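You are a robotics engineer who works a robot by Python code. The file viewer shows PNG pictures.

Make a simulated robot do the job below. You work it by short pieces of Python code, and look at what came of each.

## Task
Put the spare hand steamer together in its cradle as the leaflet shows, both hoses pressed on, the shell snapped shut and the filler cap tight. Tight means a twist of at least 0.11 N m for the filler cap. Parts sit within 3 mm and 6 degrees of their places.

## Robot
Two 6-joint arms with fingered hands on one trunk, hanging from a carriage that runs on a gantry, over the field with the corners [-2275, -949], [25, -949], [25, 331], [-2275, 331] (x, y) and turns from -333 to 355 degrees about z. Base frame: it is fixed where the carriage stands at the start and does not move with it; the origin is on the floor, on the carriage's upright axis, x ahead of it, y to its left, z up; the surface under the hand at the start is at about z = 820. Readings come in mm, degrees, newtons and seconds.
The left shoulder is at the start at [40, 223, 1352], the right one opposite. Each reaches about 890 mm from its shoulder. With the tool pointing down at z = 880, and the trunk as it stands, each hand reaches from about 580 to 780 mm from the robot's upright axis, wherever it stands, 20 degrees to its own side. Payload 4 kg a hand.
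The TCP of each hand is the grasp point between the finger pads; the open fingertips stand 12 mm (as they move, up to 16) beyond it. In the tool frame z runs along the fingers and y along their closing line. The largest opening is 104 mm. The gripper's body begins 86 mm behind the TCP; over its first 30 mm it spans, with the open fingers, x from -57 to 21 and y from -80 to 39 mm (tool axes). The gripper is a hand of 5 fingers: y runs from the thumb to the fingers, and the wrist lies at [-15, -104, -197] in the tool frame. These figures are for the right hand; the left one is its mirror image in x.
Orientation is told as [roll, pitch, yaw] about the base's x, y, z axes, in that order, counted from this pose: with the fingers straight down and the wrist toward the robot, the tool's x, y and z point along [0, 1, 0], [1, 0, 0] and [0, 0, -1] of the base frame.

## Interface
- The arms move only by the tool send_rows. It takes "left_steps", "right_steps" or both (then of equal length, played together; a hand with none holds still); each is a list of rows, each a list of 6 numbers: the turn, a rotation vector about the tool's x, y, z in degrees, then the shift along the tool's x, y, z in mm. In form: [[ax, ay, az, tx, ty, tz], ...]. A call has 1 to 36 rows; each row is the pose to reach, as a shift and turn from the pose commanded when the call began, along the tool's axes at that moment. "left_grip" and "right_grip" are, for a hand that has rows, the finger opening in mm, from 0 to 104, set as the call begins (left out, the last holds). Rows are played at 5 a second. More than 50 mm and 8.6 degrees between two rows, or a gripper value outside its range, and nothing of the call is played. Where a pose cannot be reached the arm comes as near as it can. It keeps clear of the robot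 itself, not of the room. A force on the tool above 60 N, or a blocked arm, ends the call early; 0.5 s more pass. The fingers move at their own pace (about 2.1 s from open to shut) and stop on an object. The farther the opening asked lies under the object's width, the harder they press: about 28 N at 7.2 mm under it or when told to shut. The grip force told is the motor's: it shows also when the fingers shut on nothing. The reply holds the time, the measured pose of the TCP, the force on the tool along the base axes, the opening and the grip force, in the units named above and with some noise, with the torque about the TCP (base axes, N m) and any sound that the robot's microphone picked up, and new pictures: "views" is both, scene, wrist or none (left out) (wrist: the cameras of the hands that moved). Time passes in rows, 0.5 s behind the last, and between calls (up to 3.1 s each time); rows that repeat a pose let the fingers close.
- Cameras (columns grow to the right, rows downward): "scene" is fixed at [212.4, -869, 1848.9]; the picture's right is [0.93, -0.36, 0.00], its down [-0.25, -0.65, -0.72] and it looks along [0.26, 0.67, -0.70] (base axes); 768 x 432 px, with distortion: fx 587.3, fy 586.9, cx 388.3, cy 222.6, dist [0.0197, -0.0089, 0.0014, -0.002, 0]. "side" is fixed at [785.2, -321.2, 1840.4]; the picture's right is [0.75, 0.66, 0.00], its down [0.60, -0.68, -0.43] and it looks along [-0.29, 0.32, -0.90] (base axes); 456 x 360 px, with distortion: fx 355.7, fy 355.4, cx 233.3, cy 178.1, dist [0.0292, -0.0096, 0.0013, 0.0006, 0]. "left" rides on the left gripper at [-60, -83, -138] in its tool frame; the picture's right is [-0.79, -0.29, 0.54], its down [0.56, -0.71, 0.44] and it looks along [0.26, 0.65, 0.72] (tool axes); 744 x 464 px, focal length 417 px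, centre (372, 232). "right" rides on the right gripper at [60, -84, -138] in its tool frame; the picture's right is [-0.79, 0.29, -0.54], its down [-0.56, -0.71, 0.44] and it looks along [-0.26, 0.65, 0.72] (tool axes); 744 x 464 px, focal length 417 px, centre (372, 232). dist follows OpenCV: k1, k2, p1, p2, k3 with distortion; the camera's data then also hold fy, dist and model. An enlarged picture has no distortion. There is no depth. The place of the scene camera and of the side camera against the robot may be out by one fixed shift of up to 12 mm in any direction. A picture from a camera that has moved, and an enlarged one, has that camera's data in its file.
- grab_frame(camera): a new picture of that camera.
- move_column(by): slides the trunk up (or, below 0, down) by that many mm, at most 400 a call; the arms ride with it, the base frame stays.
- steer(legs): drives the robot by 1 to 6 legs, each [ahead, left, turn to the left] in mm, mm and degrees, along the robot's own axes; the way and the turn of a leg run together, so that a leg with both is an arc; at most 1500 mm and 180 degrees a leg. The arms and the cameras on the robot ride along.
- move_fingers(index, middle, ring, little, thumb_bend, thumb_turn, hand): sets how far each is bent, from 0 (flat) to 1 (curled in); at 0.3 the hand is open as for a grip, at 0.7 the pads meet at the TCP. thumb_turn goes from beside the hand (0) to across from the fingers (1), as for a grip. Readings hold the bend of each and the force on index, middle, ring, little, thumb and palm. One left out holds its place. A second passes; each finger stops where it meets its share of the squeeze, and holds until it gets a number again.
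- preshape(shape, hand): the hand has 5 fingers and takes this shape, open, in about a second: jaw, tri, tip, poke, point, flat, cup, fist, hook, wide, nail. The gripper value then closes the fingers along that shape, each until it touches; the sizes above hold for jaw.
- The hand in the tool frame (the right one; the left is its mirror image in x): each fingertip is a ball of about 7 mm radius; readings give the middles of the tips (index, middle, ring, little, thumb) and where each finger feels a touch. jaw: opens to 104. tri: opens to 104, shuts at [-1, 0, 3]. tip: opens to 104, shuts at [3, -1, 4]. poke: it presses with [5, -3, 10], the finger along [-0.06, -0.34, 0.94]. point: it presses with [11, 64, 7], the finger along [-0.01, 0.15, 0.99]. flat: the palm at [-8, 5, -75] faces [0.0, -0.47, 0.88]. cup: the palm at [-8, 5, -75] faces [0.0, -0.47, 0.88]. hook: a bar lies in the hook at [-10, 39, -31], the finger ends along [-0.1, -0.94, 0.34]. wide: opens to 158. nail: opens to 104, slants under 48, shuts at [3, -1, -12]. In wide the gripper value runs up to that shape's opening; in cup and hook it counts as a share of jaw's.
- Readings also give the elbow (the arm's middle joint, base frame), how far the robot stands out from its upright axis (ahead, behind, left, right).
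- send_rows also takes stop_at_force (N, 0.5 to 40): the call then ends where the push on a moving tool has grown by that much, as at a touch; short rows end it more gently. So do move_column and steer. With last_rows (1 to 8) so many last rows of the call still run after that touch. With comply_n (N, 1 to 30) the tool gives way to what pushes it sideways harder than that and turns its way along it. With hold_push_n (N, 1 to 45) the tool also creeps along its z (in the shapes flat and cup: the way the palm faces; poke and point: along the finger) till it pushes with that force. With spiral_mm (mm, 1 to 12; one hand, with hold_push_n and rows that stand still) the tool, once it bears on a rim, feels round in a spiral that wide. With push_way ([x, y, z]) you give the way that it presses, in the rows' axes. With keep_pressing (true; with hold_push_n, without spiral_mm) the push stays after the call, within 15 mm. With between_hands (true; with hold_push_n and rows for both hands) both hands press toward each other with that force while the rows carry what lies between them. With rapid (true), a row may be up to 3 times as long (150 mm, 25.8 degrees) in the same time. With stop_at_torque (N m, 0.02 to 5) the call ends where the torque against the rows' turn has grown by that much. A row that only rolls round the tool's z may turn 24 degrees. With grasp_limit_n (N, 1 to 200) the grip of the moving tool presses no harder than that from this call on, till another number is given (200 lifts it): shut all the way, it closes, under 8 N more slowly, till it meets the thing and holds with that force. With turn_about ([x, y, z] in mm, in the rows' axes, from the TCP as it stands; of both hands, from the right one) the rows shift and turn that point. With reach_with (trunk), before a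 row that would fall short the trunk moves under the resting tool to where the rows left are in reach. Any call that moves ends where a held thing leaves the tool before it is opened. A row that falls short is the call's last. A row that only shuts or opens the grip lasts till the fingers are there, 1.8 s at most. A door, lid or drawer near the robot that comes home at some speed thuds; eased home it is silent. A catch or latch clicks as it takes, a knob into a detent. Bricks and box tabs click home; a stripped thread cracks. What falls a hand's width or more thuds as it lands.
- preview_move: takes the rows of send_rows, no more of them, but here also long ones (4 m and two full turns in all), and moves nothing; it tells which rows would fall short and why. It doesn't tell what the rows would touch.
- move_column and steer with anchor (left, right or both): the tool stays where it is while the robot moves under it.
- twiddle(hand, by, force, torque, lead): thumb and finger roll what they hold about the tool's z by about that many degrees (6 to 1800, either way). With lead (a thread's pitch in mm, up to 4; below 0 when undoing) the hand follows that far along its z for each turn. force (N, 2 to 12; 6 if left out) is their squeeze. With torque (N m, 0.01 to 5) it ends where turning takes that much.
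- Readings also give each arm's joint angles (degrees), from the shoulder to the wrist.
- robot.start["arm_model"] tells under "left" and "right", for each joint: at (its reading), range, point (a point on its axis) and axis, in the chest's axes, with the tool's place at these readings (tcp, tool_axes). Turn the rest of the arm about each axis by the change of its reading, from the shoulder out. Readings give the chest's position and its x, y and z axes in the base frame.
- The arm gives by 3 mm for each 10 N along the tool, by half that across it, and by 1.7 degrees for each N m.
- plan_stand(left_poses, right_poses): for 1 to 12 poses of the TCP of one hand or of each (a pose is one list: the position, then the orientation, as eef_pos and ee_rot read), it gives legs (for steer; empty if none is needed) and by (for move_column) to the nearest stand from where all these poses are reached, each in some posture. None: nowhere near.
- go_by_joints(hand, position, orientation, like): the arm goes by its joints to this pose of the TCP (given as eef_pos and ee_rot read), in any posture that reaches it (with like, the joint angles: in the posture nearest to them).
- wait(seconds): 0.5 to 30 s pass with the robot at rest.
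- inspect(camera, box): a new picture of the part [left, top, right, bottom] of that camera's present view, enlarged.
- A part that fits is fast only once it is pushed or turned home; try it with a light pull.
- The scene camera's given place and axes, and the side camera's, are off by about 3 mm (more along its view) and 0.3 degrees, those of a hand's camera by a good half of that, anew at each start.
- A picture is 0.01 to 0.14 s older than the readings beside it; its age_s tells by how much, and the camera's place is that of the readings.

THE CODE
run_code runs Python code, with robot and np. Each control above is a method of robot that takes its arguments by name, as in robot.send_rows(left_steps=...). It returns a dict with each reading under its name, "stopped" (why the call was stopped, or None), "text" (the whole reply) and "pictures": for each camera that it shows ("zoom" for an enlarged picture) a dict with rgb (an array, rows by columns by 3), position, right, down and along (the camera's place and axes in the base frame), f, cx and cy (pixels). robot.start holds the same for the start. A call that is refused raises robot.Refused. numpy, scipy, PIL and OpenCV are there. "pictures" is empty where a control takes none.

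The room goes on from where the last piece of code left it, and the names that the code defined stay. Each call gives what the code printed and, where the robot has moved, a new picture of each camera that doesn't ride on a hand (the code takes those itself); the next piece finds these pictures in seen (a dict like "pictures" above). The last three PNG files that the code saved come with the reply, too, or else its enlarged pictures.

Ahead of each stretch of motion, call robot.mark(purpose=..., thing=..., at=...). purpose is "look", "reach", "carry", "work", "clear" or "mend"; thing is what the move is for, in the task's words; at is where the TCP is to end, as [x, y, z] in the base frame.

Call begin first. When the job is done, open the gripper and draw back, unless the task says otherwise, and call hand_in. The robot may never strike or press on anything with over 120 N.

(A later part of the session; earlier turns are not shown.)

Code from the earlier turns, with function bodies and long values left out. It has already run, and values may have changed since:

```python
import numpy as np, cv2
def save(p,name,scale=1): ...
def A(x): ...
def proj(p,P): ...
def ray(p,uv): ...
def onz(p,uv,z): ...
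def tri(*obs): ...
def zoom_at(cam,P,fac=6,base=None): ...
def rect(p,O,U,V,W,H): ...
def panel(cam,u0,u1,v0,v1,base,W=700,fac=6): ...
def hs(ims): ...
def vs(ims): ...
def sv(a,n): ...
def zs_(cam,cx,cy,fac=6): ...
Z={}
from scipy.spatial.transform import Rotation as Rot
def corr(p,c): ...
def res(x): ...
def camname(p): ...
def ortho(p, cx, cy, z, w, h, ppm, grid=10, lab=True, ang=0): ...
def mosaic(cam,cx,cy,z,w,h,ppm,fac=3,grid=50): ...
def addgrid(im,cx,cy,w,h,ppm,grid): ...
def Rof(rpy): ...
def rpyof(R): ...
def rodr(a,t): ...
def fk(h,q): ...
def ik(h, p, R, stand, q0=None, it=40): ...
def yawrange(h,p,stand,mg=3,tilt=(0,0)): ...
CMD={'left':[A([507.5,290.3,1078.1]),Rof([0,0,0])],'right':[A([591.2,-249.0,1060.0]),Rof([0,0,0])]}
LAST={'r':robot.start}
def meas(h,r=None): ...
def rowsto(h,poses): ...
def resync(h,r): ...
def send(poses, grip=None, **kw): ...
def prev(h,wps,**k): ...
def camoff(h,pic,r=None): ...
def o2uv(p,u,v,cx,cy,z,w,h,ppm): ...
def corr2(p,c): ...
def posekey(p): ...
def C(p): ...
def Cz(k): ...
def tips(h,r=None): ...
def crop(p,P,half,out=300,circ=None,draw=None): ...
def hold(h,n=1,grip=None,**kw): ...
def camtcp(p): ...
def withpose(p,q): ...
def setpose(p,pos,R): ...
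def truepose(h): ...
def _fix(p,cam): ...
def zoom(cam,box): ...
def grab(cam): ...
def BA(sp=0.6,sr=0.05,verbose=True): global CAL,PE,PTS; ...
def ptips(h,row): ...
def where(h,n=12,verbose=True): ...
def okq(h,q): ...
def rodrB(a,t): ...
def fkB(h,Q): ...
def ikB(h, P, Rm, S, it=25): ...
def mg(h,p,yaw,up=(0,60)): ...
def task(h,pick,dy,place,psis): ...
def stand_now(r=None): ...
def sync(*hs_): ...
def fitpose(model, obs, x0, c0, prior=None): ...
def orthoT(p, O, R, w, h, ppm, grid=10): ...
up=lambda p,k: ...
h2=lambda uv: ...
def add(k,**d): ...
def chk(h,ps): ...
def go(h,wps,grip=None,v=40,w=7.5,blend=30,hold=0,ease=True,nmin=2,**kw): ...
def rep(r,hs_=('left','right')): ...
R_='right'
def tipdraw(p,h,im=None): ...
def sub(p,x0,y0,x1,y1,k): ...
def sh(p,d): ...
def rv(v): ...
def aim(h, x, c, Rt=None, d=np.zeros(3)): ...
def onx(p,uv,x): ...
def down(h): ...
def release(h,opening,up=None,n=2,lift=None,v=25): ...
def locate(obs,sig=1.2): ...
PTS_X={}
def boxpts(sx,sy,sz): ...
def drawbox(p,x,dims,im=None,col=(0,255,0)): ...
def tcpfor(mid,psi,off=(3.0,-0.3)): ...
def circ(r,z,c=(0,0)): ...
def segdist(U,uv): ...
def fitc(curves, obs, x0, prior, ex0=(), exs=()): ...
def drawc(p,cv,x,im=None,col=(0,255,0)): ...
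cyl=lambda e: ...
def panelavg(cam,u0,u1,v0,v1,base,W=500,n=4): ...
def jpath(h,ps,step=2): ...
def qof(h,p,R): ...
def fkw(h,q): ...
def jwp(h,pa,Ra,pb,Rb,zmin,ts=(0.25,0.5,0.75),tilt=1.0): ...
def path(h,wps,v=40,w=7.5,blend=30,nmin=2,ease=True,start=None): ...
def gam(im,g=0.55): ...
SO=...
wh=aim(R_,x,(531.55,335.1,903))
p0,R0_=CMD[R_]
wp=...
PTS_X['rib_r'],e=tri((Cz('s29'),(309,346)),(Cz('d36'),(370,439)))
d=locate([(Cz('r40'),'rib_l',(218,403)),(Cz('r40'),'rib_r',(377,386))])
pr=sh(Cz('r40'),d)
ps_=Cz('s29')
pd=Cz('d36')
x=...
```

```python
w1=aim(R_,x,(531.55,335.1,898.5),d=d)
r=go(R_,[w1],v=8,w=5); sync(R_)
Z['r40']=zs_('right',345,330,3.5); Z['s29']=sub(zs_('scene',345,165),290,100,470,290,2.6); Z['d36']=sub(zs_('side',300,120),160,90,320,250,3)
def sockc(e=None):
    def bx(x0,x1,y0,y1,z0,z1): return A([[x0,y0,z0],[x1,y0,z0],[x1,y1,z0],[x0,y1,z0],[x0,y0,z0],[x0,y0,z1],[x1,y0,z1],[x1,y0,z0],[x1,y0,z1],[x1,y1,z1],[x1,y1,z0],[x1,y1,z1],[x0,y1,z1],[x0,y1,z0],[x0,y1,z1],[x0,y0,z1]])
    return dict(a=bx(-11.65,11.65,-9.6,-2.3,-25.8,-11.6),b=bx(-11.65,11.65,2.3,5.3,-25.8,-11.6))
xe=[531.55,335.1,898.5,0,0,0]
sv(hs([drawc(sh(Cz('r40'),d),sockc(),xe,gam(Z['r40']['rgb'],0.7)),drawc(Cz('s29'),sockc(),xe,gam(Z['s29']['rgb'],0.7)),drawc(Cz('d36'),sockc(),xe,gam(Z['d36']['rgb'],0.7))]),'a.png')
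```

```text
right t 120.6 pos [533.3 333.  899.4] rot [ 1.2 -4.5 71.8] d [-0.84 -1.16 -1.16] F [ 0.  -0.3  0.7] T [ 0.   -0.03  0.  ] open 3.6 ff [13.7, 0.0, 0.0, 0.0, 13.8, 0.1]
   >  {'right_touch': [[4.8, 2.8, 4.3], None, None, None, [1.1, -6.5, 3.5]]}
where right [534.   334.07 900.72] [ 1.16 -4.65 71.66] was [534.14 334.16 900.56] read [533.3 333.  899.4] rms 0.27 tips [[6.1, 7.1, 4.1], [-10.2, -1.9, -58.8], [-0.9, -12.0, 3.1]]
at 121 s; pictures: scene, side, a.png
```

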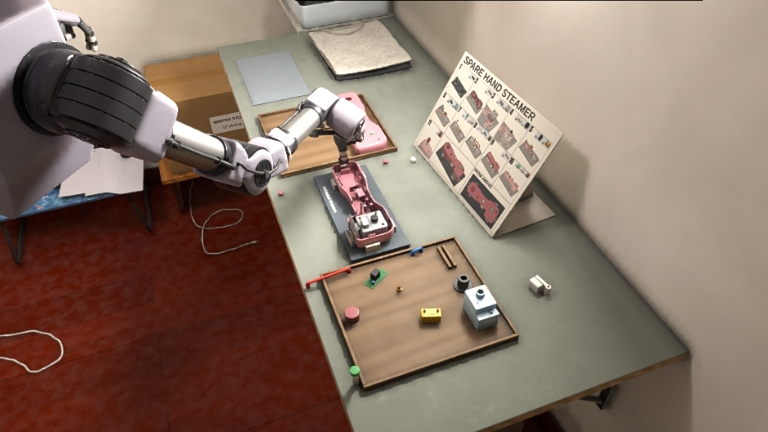

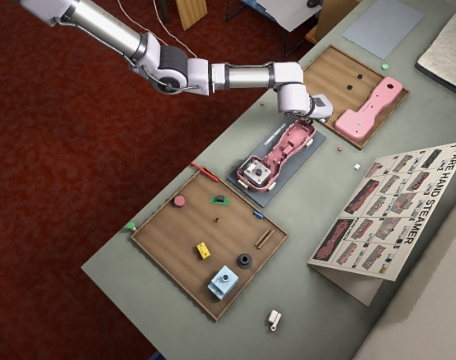

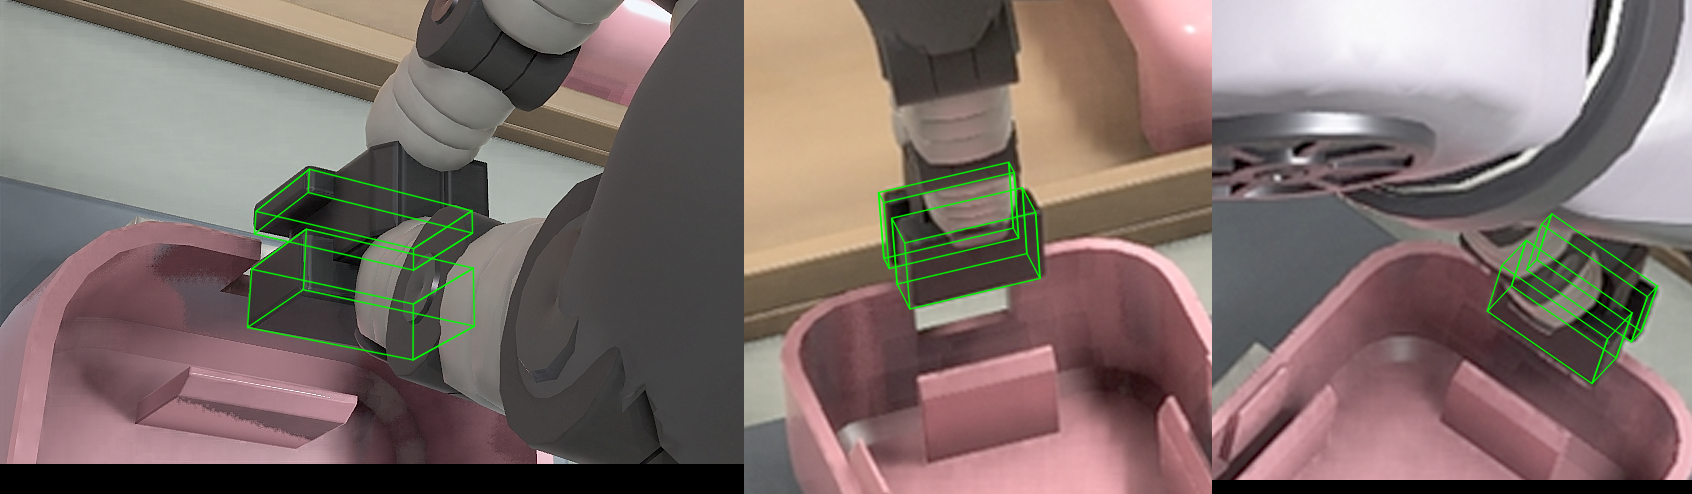

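```python
p,R=CMD[R_]; z0=p[2]
ps=path(R_,[(p+A([-0.3,0,-2]),R),(p+A([-0.3,0,-21]),R)],v=3,blend=1,ease=False); chk(R_,ps)
r=send({R_:ps},stop_at_force=5); sync(R_); zt=CMD[R_][0][2]-z0+898.5; print('top z',zt)
Z['r40']=zs_('right',345,330,3.5); Z['s29']=sub(zs_('scene',345,165),290,100,470,290,2.6)
xe=[531.55,335.1,zt,0,0,0]
sv(hs([gam(Z['r40']['rgb'],0.7),drawc(Cz('s29'),sockc(),xe,gam(Z['s29']['rgb'],0.7))]),'a.png')
```

```text
right t 121.9 pos [533.9 334.1 897.8] rot [ 1.3 -4.6 71.9] d [ 0.04 -0.08  0.39] F [ 0.3 -0.4  1.3] T [ 0.01  0.   -0.02] open 3.2 ff [14.5, 0.1, 0.0, 0.0, 13.7, 0.0]
   > stopped in row 4 (right hand): the force on the tool changed by as much as was asked; the commanded pose now lies on the row's line, as far along as the tool got {'right_touch': [[4.1, 3.2, 3.9], None, None, None, [0.5, -6.7, 3.3]]}
where right [533.79 333.99 897.24] [ 1.18 -4.6  71.69] was [533.86 334.18 897.41] read [533.9 334.1 897.8] rms 0.27 tips [[5.9, 7.1, 4.0], [-10.1, -2.0, -59.1], [-1.0, -12.0, 2.9]]
top z 895.0192655234396
at 122 s; pictures: scene, side, a.png
```

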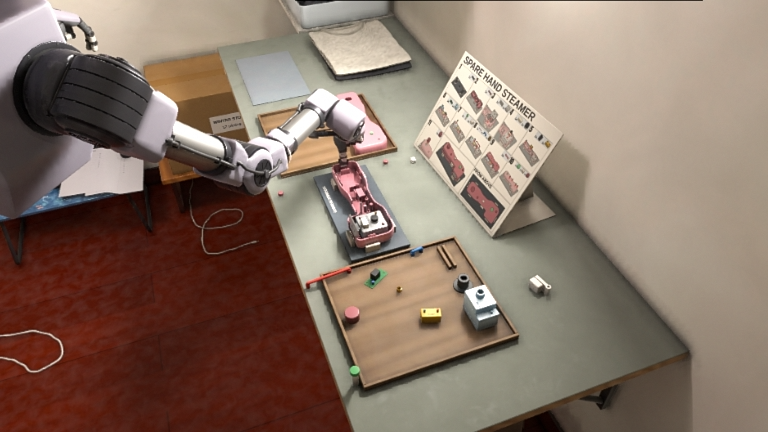

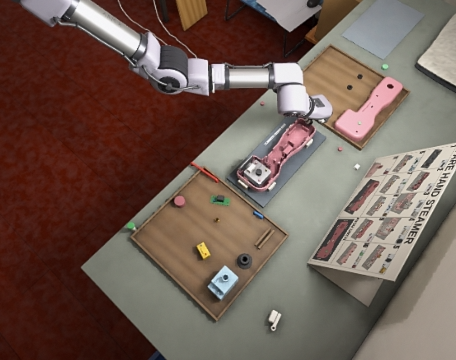

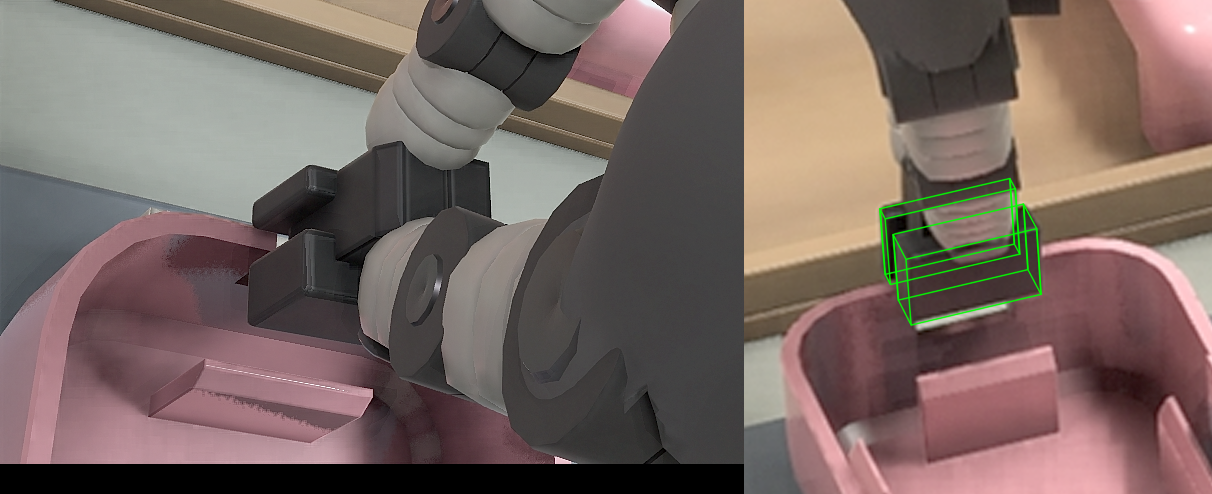

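```python
Z['r41']=zs_('right',322,332,6); pr=Cz('r41')
a=ortho(pr,524,335,870.3,24,20,25,1,lab=False); addgrid(a,524,335,24,20,25,2)
Z['s30']=sub(zs_('scene',345,165),330,180,410,250,7)
sv(hs([gam(Z['r41']['rgb'],0.6),gam(a,0.6),gam(Z['s30']['rgb'],0.6)]),'a.png')
```

```text
at 122 s; pictures: a.png
```

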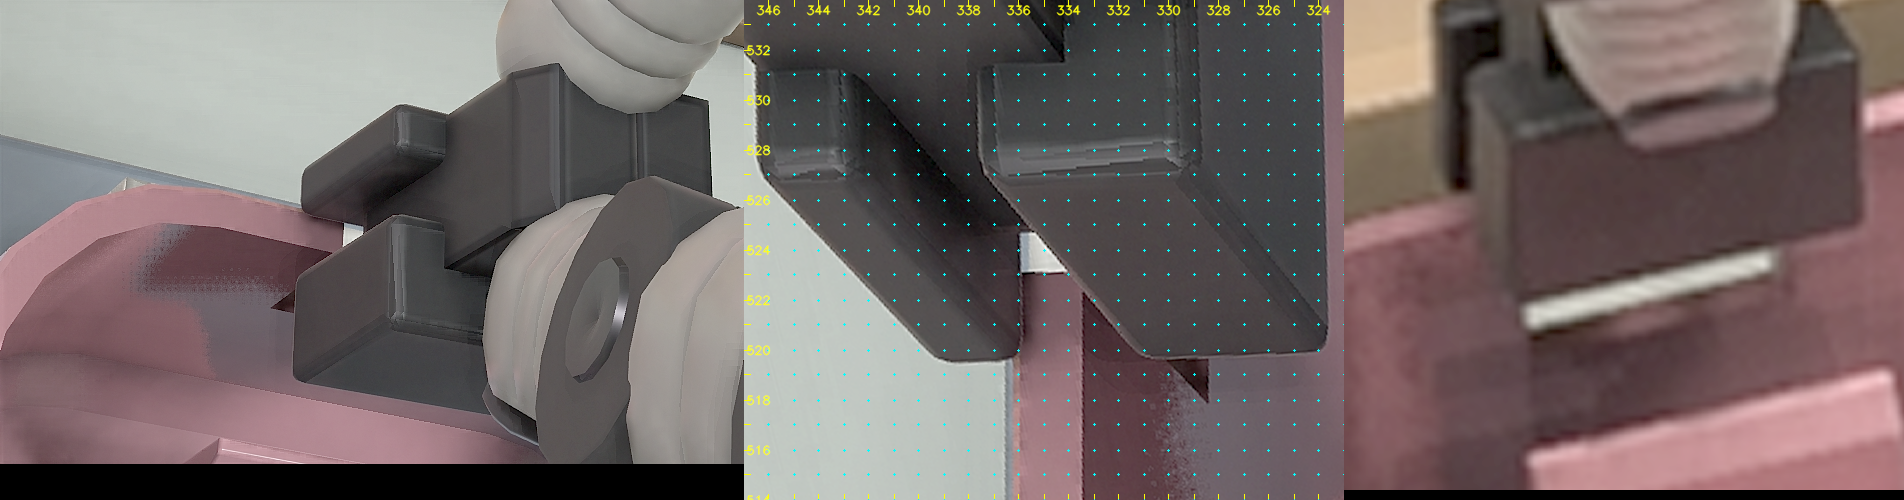

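```python
xn=A([531.55,334.4,zt,0,0,2.5]); w1=aim(R_,xn,(531.55,335.0,zt)); w2=aim(R_,xn,(531.55,335.0,878.5))
ps=[w1]+path(R_,[w2],v=3,ease=False,start=w1); chk(R_,ps)
r=send({R_:ps},stop_at_force=7); sync(R_); zt=CMD[R_][0][2]-w2[0][2]+878.5; print('top z',zt)
Z['r40']=zs_('right',345,330,3.5); Z['s29']=sub(zs_('scene',345,165),290,100,470,290,2.6)
xe=[531.55,335.1,zt,0,0,0]
sv(hs([gam(Z['r40']['rgb'],0.7),drawc(Cz('s29'),sockc(),xe,gam(Z['s29']['rgb'],0.7))]),'a.png')
```

```text
right t 123.7 pos [536.2 334.6 891.1] rot [ 1.  -4.7 69.3] d [-0.05 -0.    0.06] F [-0.3  0.   0.2] T [-0.01  0.01  0.  ] open 4.0 ff [15.1, 0.0, 0.0, 0.1, 15.1, 0.0]
   > stopped in row 7 (right hand): the force on the tool changed by as much as was asked; the commanded pose now lies on the row's line, as far along as the tool got {'right_touch': [[4.7, 4.7, 3.6], None, None, None, [0.3, -7.3, 3.5]]}
where right [533.67 334.88 890.87] [ 1.24 -4.65 69.23] was [536.25 334.6  891.04] read [536.2 334.6 891.1] rms 0.28 tips [[5.8, 7.0, 4.1], [-9.9, -2.0, -59.0], [-1.0, -11.1, 1.9]]
top z 888.658754455508
at 124 s; pictures: scene, side, a.png
```

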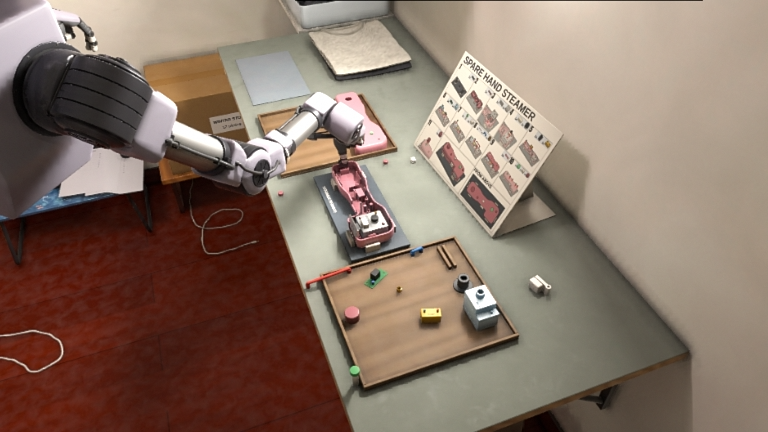

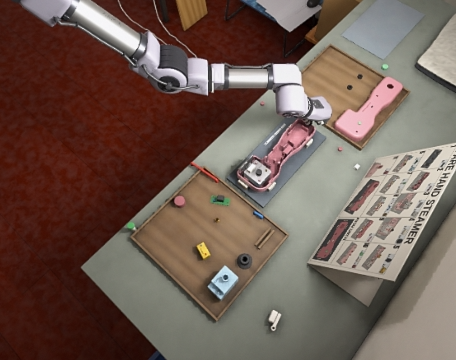

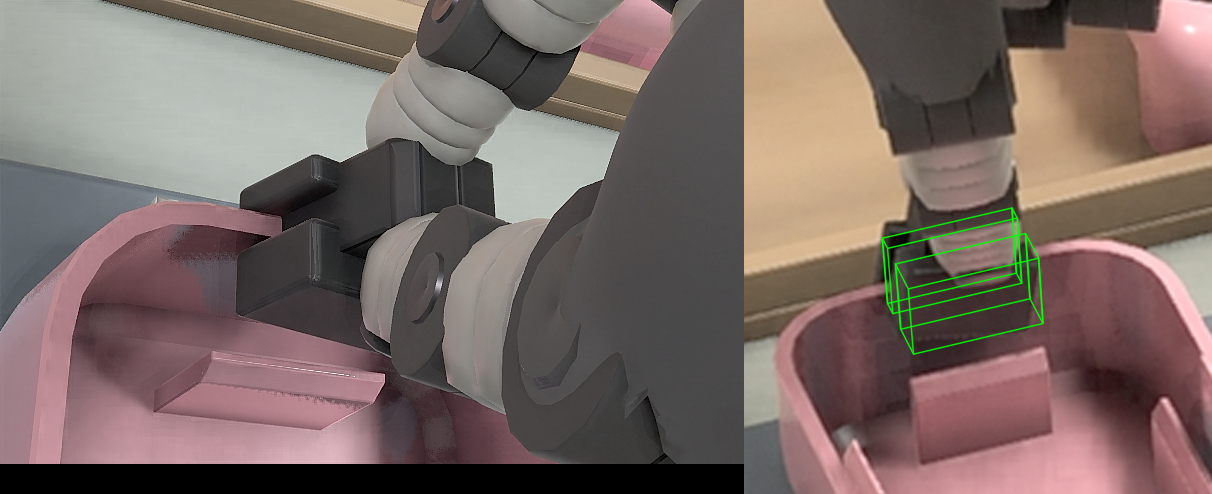

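```python
Z['r41']=zs_('right',335,330,5); Z['s30']=sub(zs_('scene',345,165),320,170,430,270,5); Z['d36']=sub(zs_('side',300,120),215,110,305,210,5)
sv(hs([gam(Z['r41']['rgb'],0.55),gam(Z['s30']['rgb'],0.55),gam(Z['d36']['rgb'],0.55)]),'a.png')
```

```text
at 124 s; pictures: a.png
```

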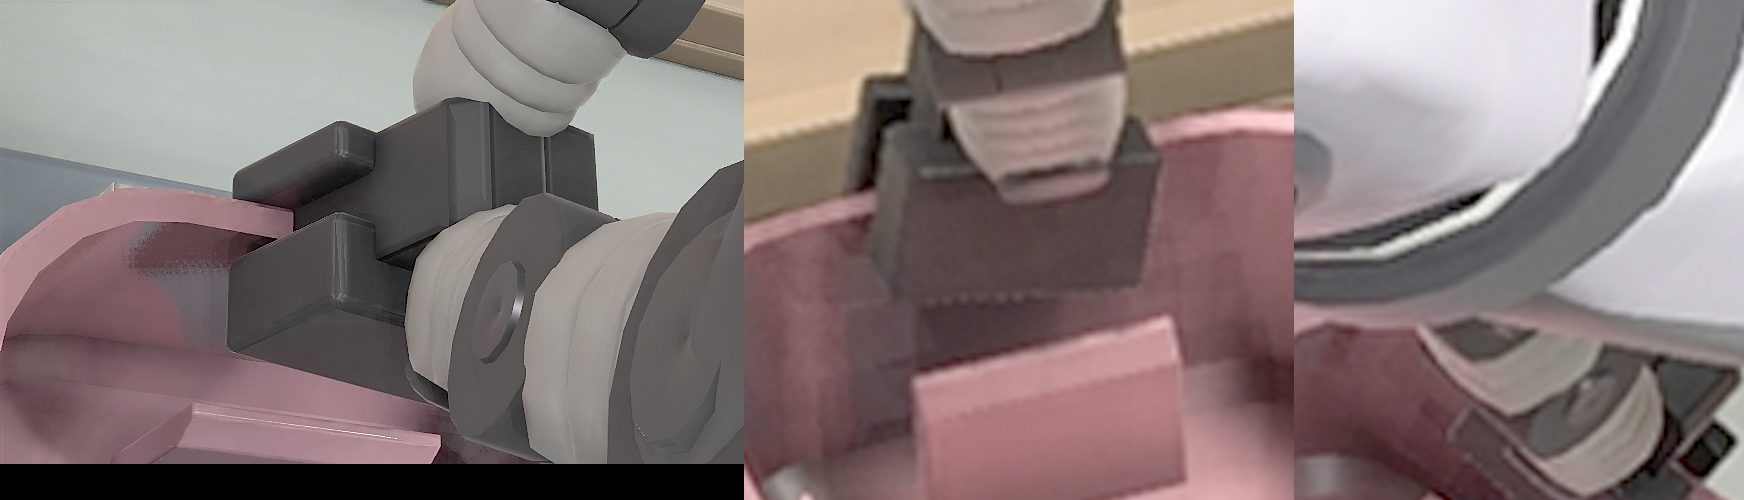

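```python
ps_=Cz('s30'); rl=onz(ps_,(170,380),PTS_X['rib_l'][2]); rr=onz(ps_,(427,317),PTS_X['rib_r'][2]); print('rib now',rl-PTS_X['rib_l'],rr-PTS_X['rib_r'])
ds=(rl-PTS_X['rib_l']+rr-PTS_X['rib_r'])/2
d=locate([(Cz('r41'),PTS_X['n_lo']*A([1,1,0])+A([0,-0.3,870.3])+ds,(293,211)),(Cz('r41'),A([523.0,333.8,870.3])+ds,(293,240))])
pr=sh(Cz('r41'),d)
x=fitpose(SO,[(pr,'t_mp',(489,100)),(pr,'t_pp',(594,134)),(pr,'f_mm',(339,299)),(pr,'f_mg',(339,212)),(pr,'thin_mg',(340,153)),(pr,'thin_mo',(340,121)),(pr,'b_mm',(227,349)),(ps_,'b_mm',(151,294)),(ps_,'b_pm',(398,286)),(ps_,'f_mm',(171,174)),(ps_,'f_pm',(418,156))],[531.5,335,889,0,5,0],np.zeros(3))
print('neck bottom',x[:3]+rv(x[3:])@A([0,0,-21]),ds)
```

```text
rib now [-1.26  0.23  0.  ] [-1.63  0.73  0.  ]
hand off [0.82 0.   0.39] res [0.1, 0.1, -0.0, -0.1]
fit [534.27 334.83 889.76   0.99  11.27  -0.23] res [-0.1, -0.3, -0.1, 0.1, -0.0, 0.0, 0.1, -0.1, 0.2, 0.4, 0.2, 0.2, 0.2, -0.2, -0.2, 0.7, -0.2, -0.2, -0.1, -0.1, 0.1, -0.0]
neck bottom [530.17 335.19 869.17] [-1.45  0.48  0.  ]
at 124 s; pictures: none, as the robot has not moved
```

```python
robot.mark(purpose='mend',thing='socket',at=[532.5,335,883])
w1=aim(R_,x,(530.45,335.3,891.8),d=d); print(w1[0],rpyof(w1[1]))
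r=go(R_,[w1],v=4,w=5); sync(R_)
Z['r41']=zs_('right',335,330,5); Z['s30']=sub(zs_('scene',345,165),320,170,430,270,5)
xe=[530.45,335.3,891.8,0,0,0]
sv(hs([gam(Z['r41']['rgb'],0.55),drawc(Cz('s30'),sockc(),xe,gam(Z['s30']['rgb'],0.55))]),'a.png')
```

```text
[529.55 335.38 892.93] [-9.75 -7.59 70.64]
right t 125.1 pos [529.2 335.3 892.8] rot [-9.7 -7.7 70.4] d [-0.35 -0.08 -0.13] F [ 1.7 -0.3 -0.4] T [ 0.   -0.02  0.  ] open 3.3 ff [14.9, 0.0, 0.0, 0.0, 14.3, 0.0]
   >  {'right_touch': [[5.1, 2.8, 4.4], None, None, None, [0.8, -7.0, 2.7]]}
where right [529.57 335.26 893.07] [-9.74 -7.58 70.57] was [529.55 335.38 892.93] read [529.2 335.3 892.8] rms 0.28 tips [[5.9, 7.0, 4.0], [-9.9, -2.0, -58.9], [0.0, -11.9, 3.3]]
at 125 s; pictures: scene, side, a.png
```

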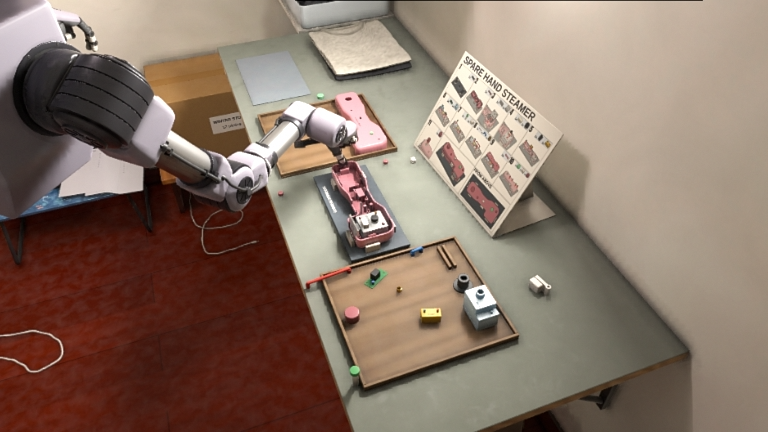

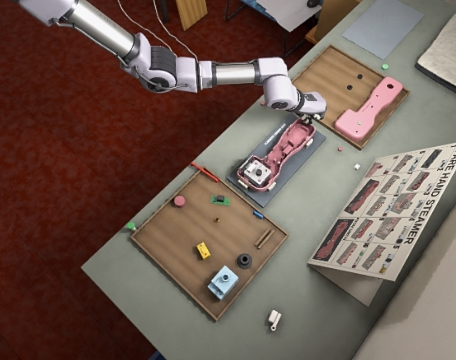

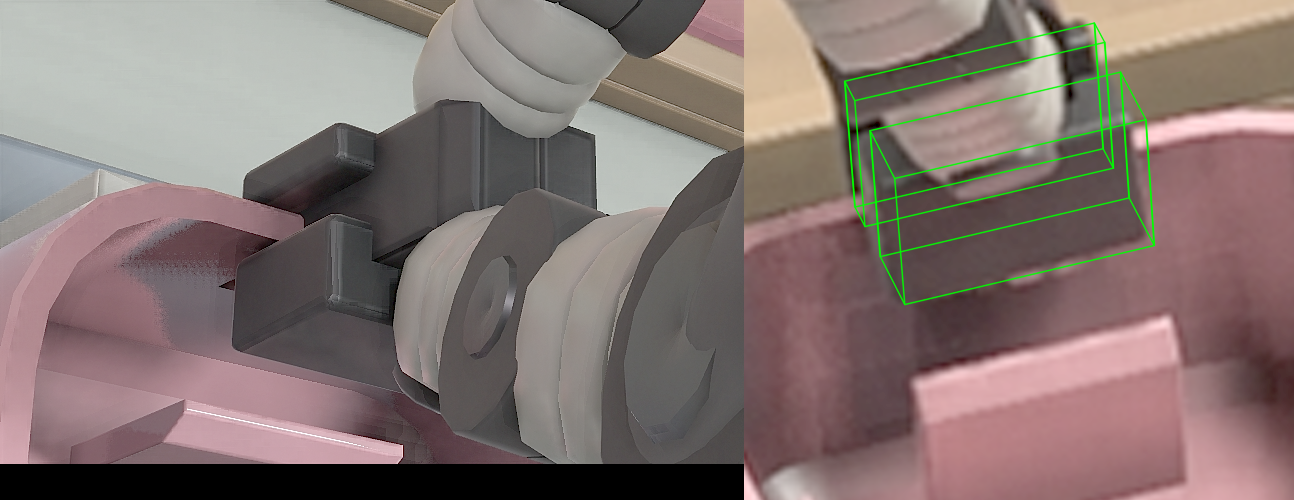

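```python
robot.mark(purpose='carry',thing='socket',at=[530.6,335.3,881])
p,R=CMD[R_]; z0=p[2]
ps=path(R_,[(p+A([1.1,0,-1.5]),R),(p+A([1.1,0,-15]),R)],v=2.5,blend=1,ease=False); chk(R_,ps)
r=send({R_:ps},stop_at_force=7); sync(R_); zt=CMD[R_][0][2]-z0+891.8; print('top z',zt)
Z['r41']=zs_('right',335,330,4); Z['s30']=sub(zs_('scene',345,165),320,170,430,270,5)
xe=[530.3,335.3,zt,0,0,0]
sv(hs([gam(Z['r41']['rgb'],0.55),drawc(Cz('s30'),sockc(),xe,gam(Z['s30']['rgb'],0.55))]),'a.png')
```

```text
right t 127.3 pos [531.8 336.1 882.7] rot [-9.7 -7.6 70.4] d [-0.08 -0.28  0.66] F [-0.1 -1.7  2.2] T [-0.05 -0.01  0.03] open 3.3 ff [14.1, 0.0, 0.0, 0.0, 15.6, 0.0]
   > stopped in row 7 (right hand): the force on the tool changed by as much as was asked; the commanded pose now lies on the row's line, as far along as the tool got {'right_touch': [[5.4, 2.8, 3.6], None, None, None, [2.4, -7.2, 3.3]]}
where right [530.69 335.2  881.66] [-9.78 -7.51 70.62] was [531.88 336.38 882.04] read [531.8 336.1 882.7] rms 0.25 tips [[6.0, 7.2, 4.0], [-9.9, -2.1, -59.1], [0.1, -11.9, 3.3]]
top z 880.3887965962646
at 127 s; pictures: scene, side, a.png
```

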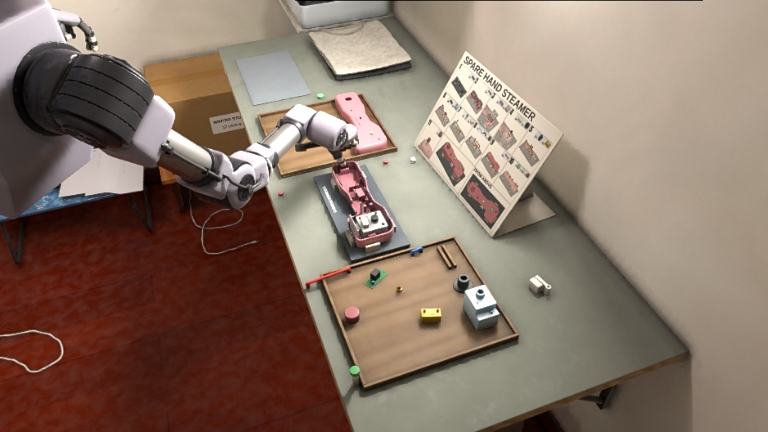

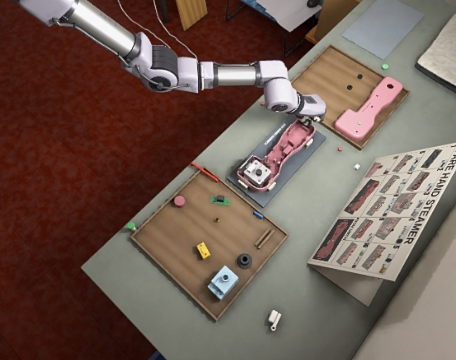

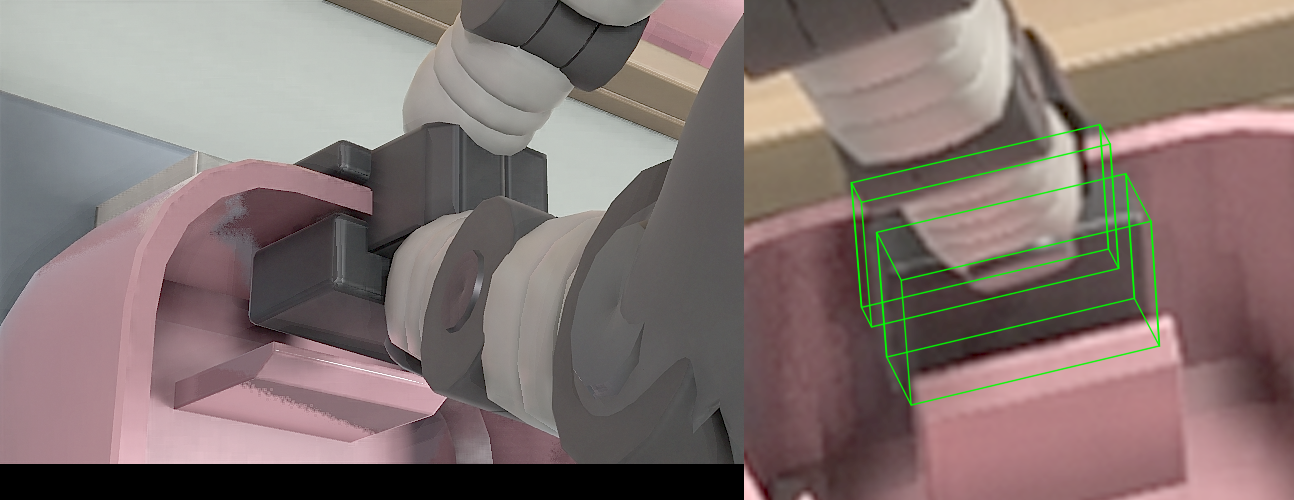

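```python
robot.mark(purpose='work',thing='socket',at=[530.7,335.2,880])
r=hold(R_,5,hold_push_n=13,push_way=down(R_)); sync(R_)
Z['r41']=zs_('right',335,330,4)
robot.mark(purpose='clear',thing='socket',at=[530.7,335.2,910])
r=release(R_,22,n=3,lift=(0,0,30)); sync(R_)
Z['r42']=zs_('right',335,330,4); Z['s30']=sub(zs_('scene',345,165),320,170,430,270,5)
sv(hs([gam(Z['r41']['rgb'],0.55),gam(Z['r42']['rgb'],0.55),drawc(Cz('s30'),sockc(),[530.2,335.3,881.7,0,0,0],gam(Z['s30']['rgb'],0.55))]),'a.png')
```

```text
right t 128.6 pos [530.1 335.4 881. ] rot [-9.8 -7.8 70.4] d [-0.83 -0.75  3.9 ] F [-2.8 -4.1 12.9] T [-0.13  0.08  0.02] open 3.7 ff [14.3, 0.0, 0.1, 0.0, 21.8, 0.0]
   >  {'right_mean force': [-2.0, -3.48, 11.24], 'right_touch': [[5.1, 2.8, 4.0], None, None, None, [0.6, -7.5, 3.7]]}
where right [530.13 335.5  875.79] [-9.75 -7.6  70.6 ] was [530.93 336.15 877.1 ] read [530.1 335.4 881. ] rms 0.27 tips [[6.1, 7.1, 4.1], [-10.1, -1.9, -58.8], [-0.1, -12.0, 3.0]]
right t 130.3 pos [531.6 336.  911. ] rot [-9.7 -7.7 70.4] d [ 1.47  0.5  -0.21] F [0.  0.9 0.1] T [-0.02  0.01 -0.01] open 23.9 ff [0.1, 0.0, 0.1, 0.0, 0.0, 0.0]
where right [530.14 335.65 911.04] [-9.77 -7.59 70.59] was [530.13 335.5  911.21] read [531.6 336.  911. ] rms 0.28 tips [[6.8, 17.0, 3.9], [-9.9, -4.2, -48.2], [0.0, -19.0, 2.8]]
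at 130 s; pictures: scene, side
```

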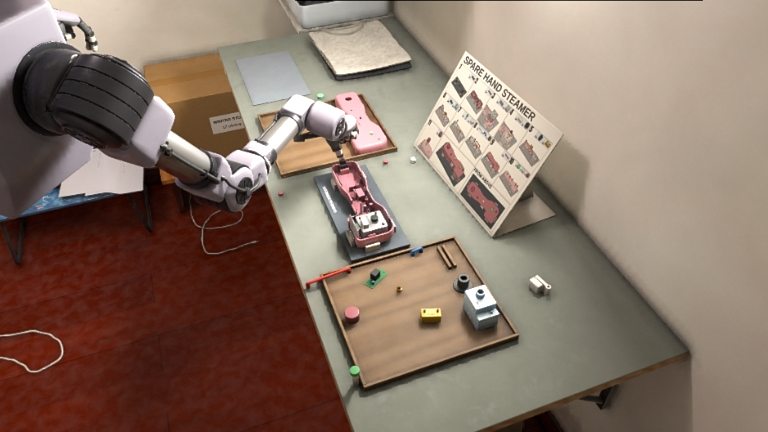

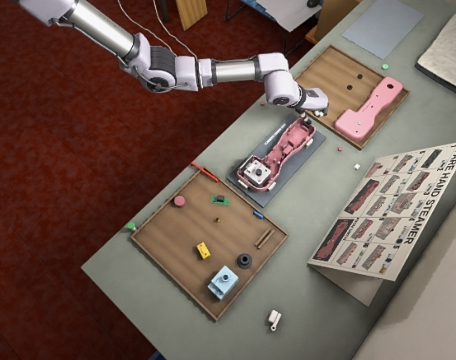

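```python
sv(hs([gam(Z['r42']['rgb'],0.55),drawc(Cz('s30'),sockc(),[530.2,335.3,881.7,0,0,0],gam(Z['s30']['rgb'],0.55))]),'b.png')
Z['s31']=sub(zs_('scene',357,195),300,130,480,330,3); Z['d37']=sub(zs_('side',280,152),140,90,320,270,3.3)
sv(hs([Z['s31']['rgb'],Z['d37']['rgb']]),'c.png')
```

```text
at 130 s; pictures: b.png, c.png
```

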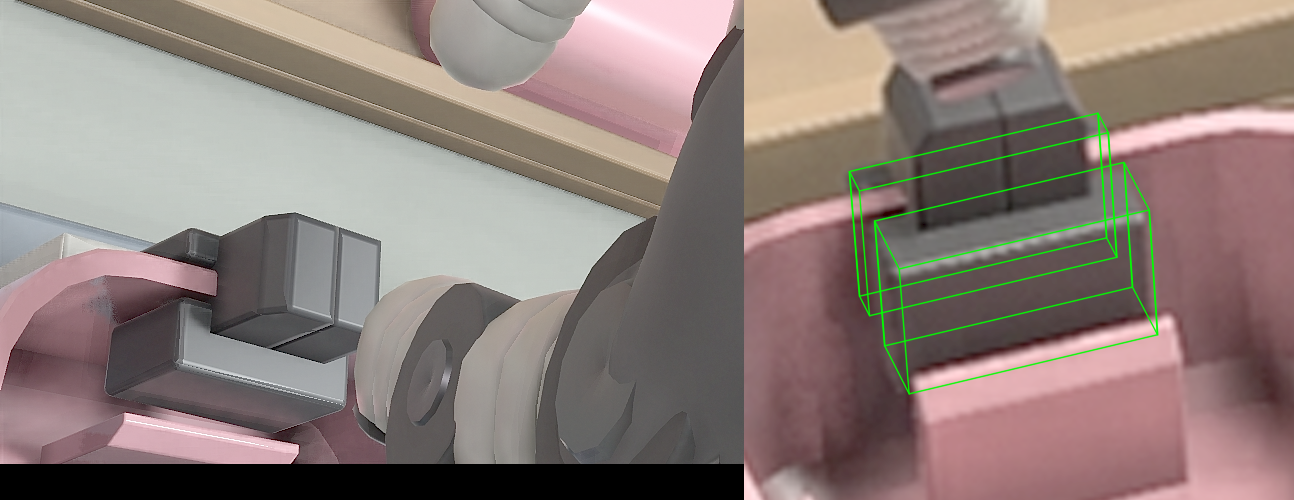

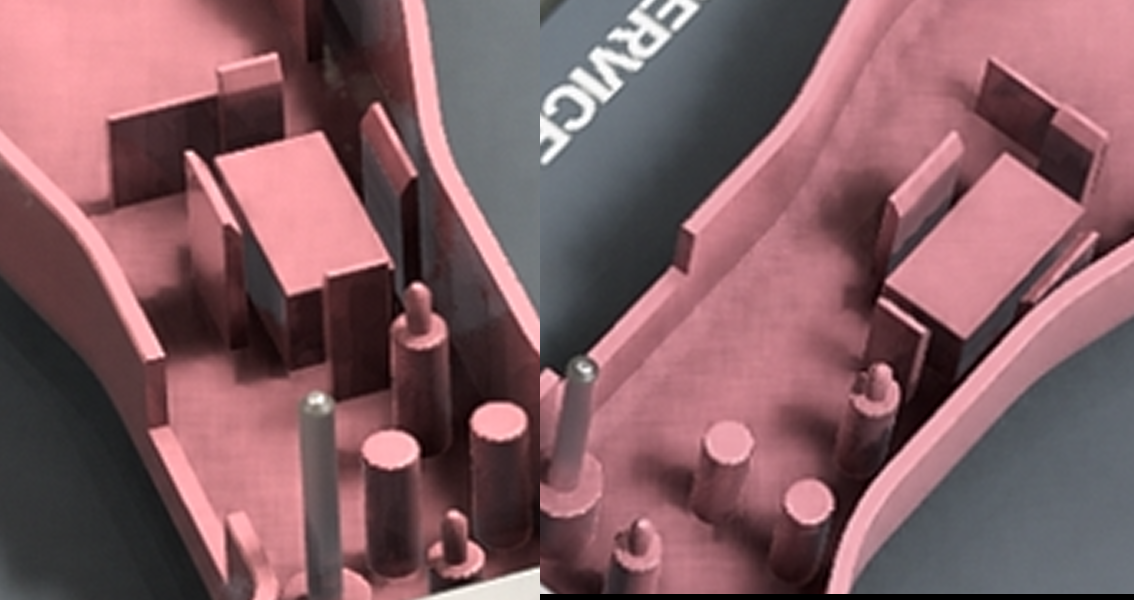

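```python
NOW={}
for n,(a,b) in dict(ped3=((215,158),(462,153)),ped2=((322,133),(546,209)),ped4=((288,294),(344,283)),steel=((317,401),(43,364)),postA=((498,420),(269,500)),postB=((392,447),(189,442)),pin1=((418,288),(341,370)),pin2=((454,514),(101,525)),
   rxm1=((192,152),(414,132)),rxm2=((232,226),(349,199)),rxp1=((376,103),(556,235)),rxp2=((416,177),(490,304)),ryp1=((218,66),(523,103)),ryp2=((276,54),(567,134)),rym1=((326,274),(340,301)),rym2=((388,262),(385,334))).items():
    X,e=tri((Cz('s31'),a),(Cz('d37'),b)); NOW[n]=X; print(n,X,e,(X-PTS['c_'+n]) if 'c_'+n in PTS else '')
a=ortho(Cz('r2'),559,-188.5,846.5,60,60,9,5,lab=False); addgrid(a,559,-188.5,60,60,9,10)
b=ortho(C(zs_('scene',430,315)),559,-188.5,846.5,60,60,9,5,lab=False); addgrid(b,559,-188.5,60,60,9,10)
c=ortho(C(zs_('side',203,250)),559,-188.5,846.5,60,60,9,5,lab=False); addgrid(c,559,-188.5,60,60,9,10)
sv(hs([a,b,c]),'a.png')
```

```text
ped3 [531.07 234.57 858.18] [0.0, 0.0] [ 0.09 -1.01  1.41]
ped2 [547.41 235.7  857.11] [0.2, 0.2] [-0.01  0.44  0.14]
ped4 [531.57 203.31 857.82] [0.1, 0.1] [ 0.04 -1.    1.44]
steel [515.91 141.35 895.19] [0.3, 0.3] [-0.12 -0.28  1.67]
postA [548.4  161.78 863.55] [0.1, 0.1] [0.13 0.09 0.68]
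postB [532.72 161.29 864.03] [0.1, 0.1] [ 0.5  -0.45  1.21]
pin1 [544.43 183.4  871.38] [0.0, 0.0] [ 0.15 -0.4   0.89]
pin2 [533.62 137.06 871.94] [0.2, 0.2] [ 0.27 -0.73  1.7 ]
rxm1 [525.43 227.29 867.12] [0.2, 0.2] 
rxm2 [525.53 210.37 867.19] [0.5, 0.5] 
rxp1 [553.56 227.81 866.85] [0.2, 0.2] 
rxp2 [553.53 210.76 866.84] [0.0, 0.0] 
ryp1 [534.95 243.39 867.18] [0.1, 0.1] 
ryp2 [543.68 243.67 866.65] [0.0, 0.0] 
rym1 [535.19 195.91 866.38] [0.3, 0.3] 
rym2 [544.22 196.01 865.87] [0.1, 0.1]
at 130 s; pictures: a.png
```

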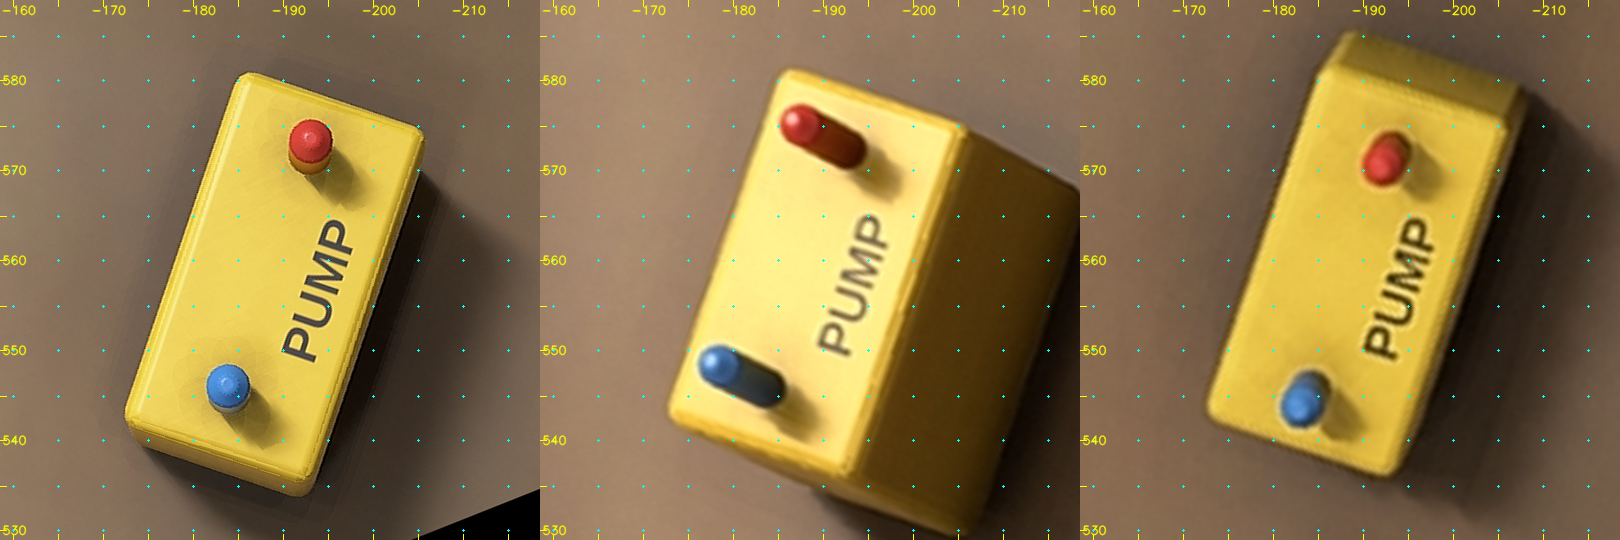

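```python
robot.mark(purpose='reach',thing='pump',at=[558.7,-189,848])
r=robot.preshape(shape='tri',hand=R_); LAST['r']=r
pk=tcpfor((558.7,-189.0,875),70.9,(-0.5,-1.0))
wp=[(CMD[R_][0]+A([0,-10,25]),None),(pk+A([0,30,60]),(0,0,70.9)),(pk+A([0,0,30]),None),(pk,None)]
r=go(R_,wp,grip=38); sync(R_)
Z['r43']=zs_('right',345,330,2.5)
a=ortho(Cz('r43'),559,-188.5,846.5,60,60,8,5,lab=False); addgrid(a,559,-188.5,60,60,8,10)
sv(hs([Z['r43']['rgb'],a]),'a.png')
```

```text
right t 135.2 pos [ 557.3 -188.3  877. ] rot [-0.1  0.2 70.9] d [-1.25 -0.41  2.  ] F [-0.1  0.8  1.1] T [-0.01 -0.03  0.  ] open 38.4 ff [0.0, 0.0, 0.0, 0.0, 0.0, 0.1]
where right [ 558.71 -188.14  875.46] [ 0.01  0.03 70.92] was [ 558.55 -187.89  875.  ] read [ 557.3 -188.3  877. ] rms 0.27 tips [[8.1, 26.1, 4.0], [-9.9, 26.0, 4.0], [0.2, -27.0, 3.1]]
at 135 s; pictures: scene, side, a.png
```

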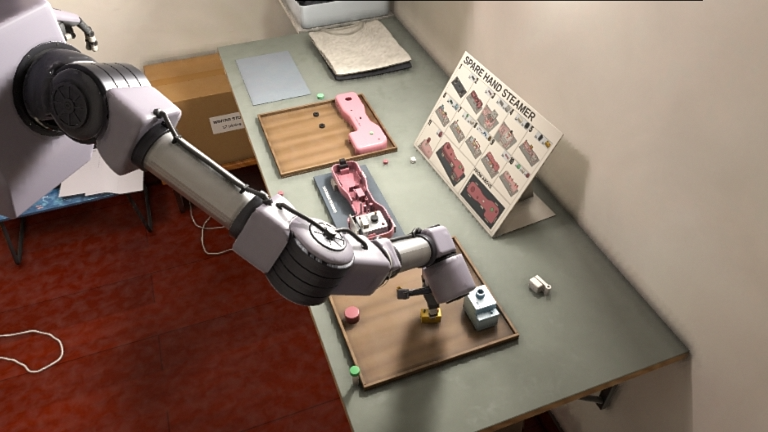

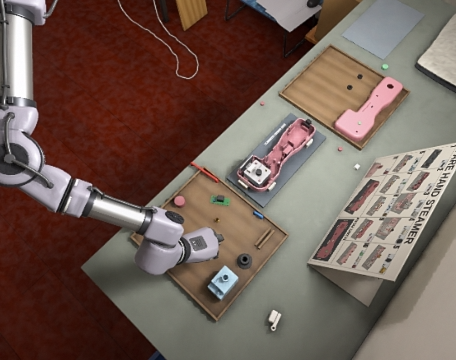

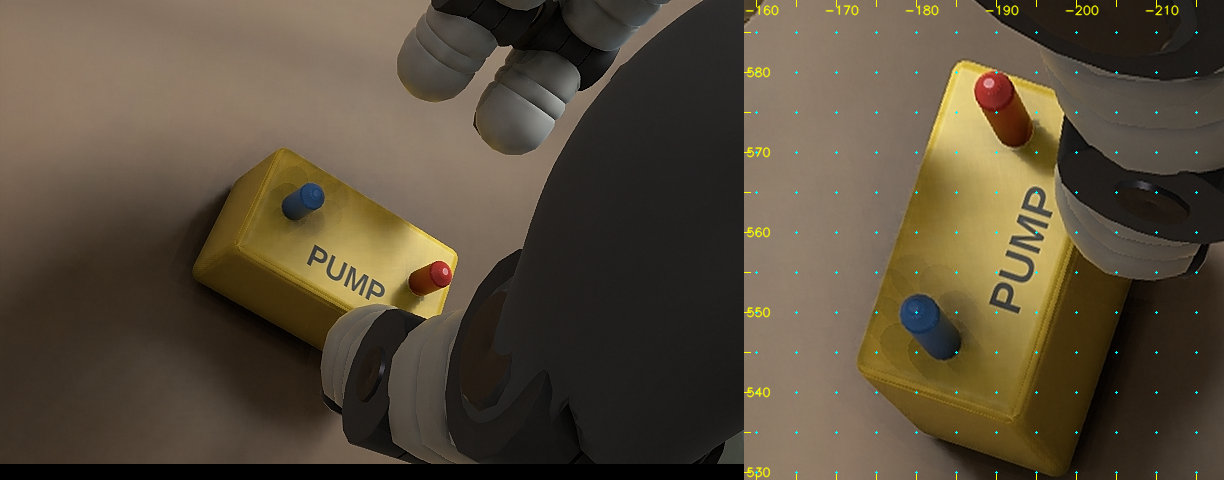

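```python
r=go(R_,[(tcpfor((559.2,-188.7,847.3),70.9,(-0.5,-1.0)),(0,0,70.9))],v=15)
assert np.linalg.norm(r['right_contact_force'])<4
r=hold(R_,2,grip=0,grasp_limit_n=14); sync(R_)
Z['r44']=zs_('right',365,300,3)
a=ortho(Cz('r44'),559,-188.5,846.5,60,60,8,5,lab=False); addgrid(a,559,-188.5,60,60,8,10)
sv(hs([Z['r44']['rgb'],a]),'a.png')
```

```text
right t 136.4 pos [ 559.3 -186.4  846.7] rot [-0.1  0.2 70.7] d [ 0.25  1.19 -0.6 ] F [0.5 0.4 0. ] T [ 0.    0.   -0.01] open 38.4 ff [0.0, 0.0, 0.0, 0.0, 0.0, 0.1]
right t 138.1 pos [ 559.1 -186.7  846.9] rot [-0.1  0.2 70.7] d [ 0.05  0.89 -0.4 ] F [-0.3 -0.6  0.3] T [ 0.02  0.01 -0.02] open 16.8 ff [7.7, 5.4, 0.1, 0.0, 13.4, 0.0]
   >  {'right_mean force': [0.02, 0.07, 0.27], 'right_touch': [[7.2, 9.2, 4.0], [-10.0, 9.5, 4.1], None, None, [-0.2, -12.8, 2.8]]}
where right [ 559.1  -187.7   846.93] [-0.05 -0.   70.88] was [ 559.05 -187.59  847.3 ] read [ 559.1 -186.7  846.9] rms 0.26 tips [[7.1, 14.1, 3.8], [-10.1, 15.1, 3.9], [-0.1, -17.9, 3.0]]
at 138 s; pictures: scene, side, a.png
```

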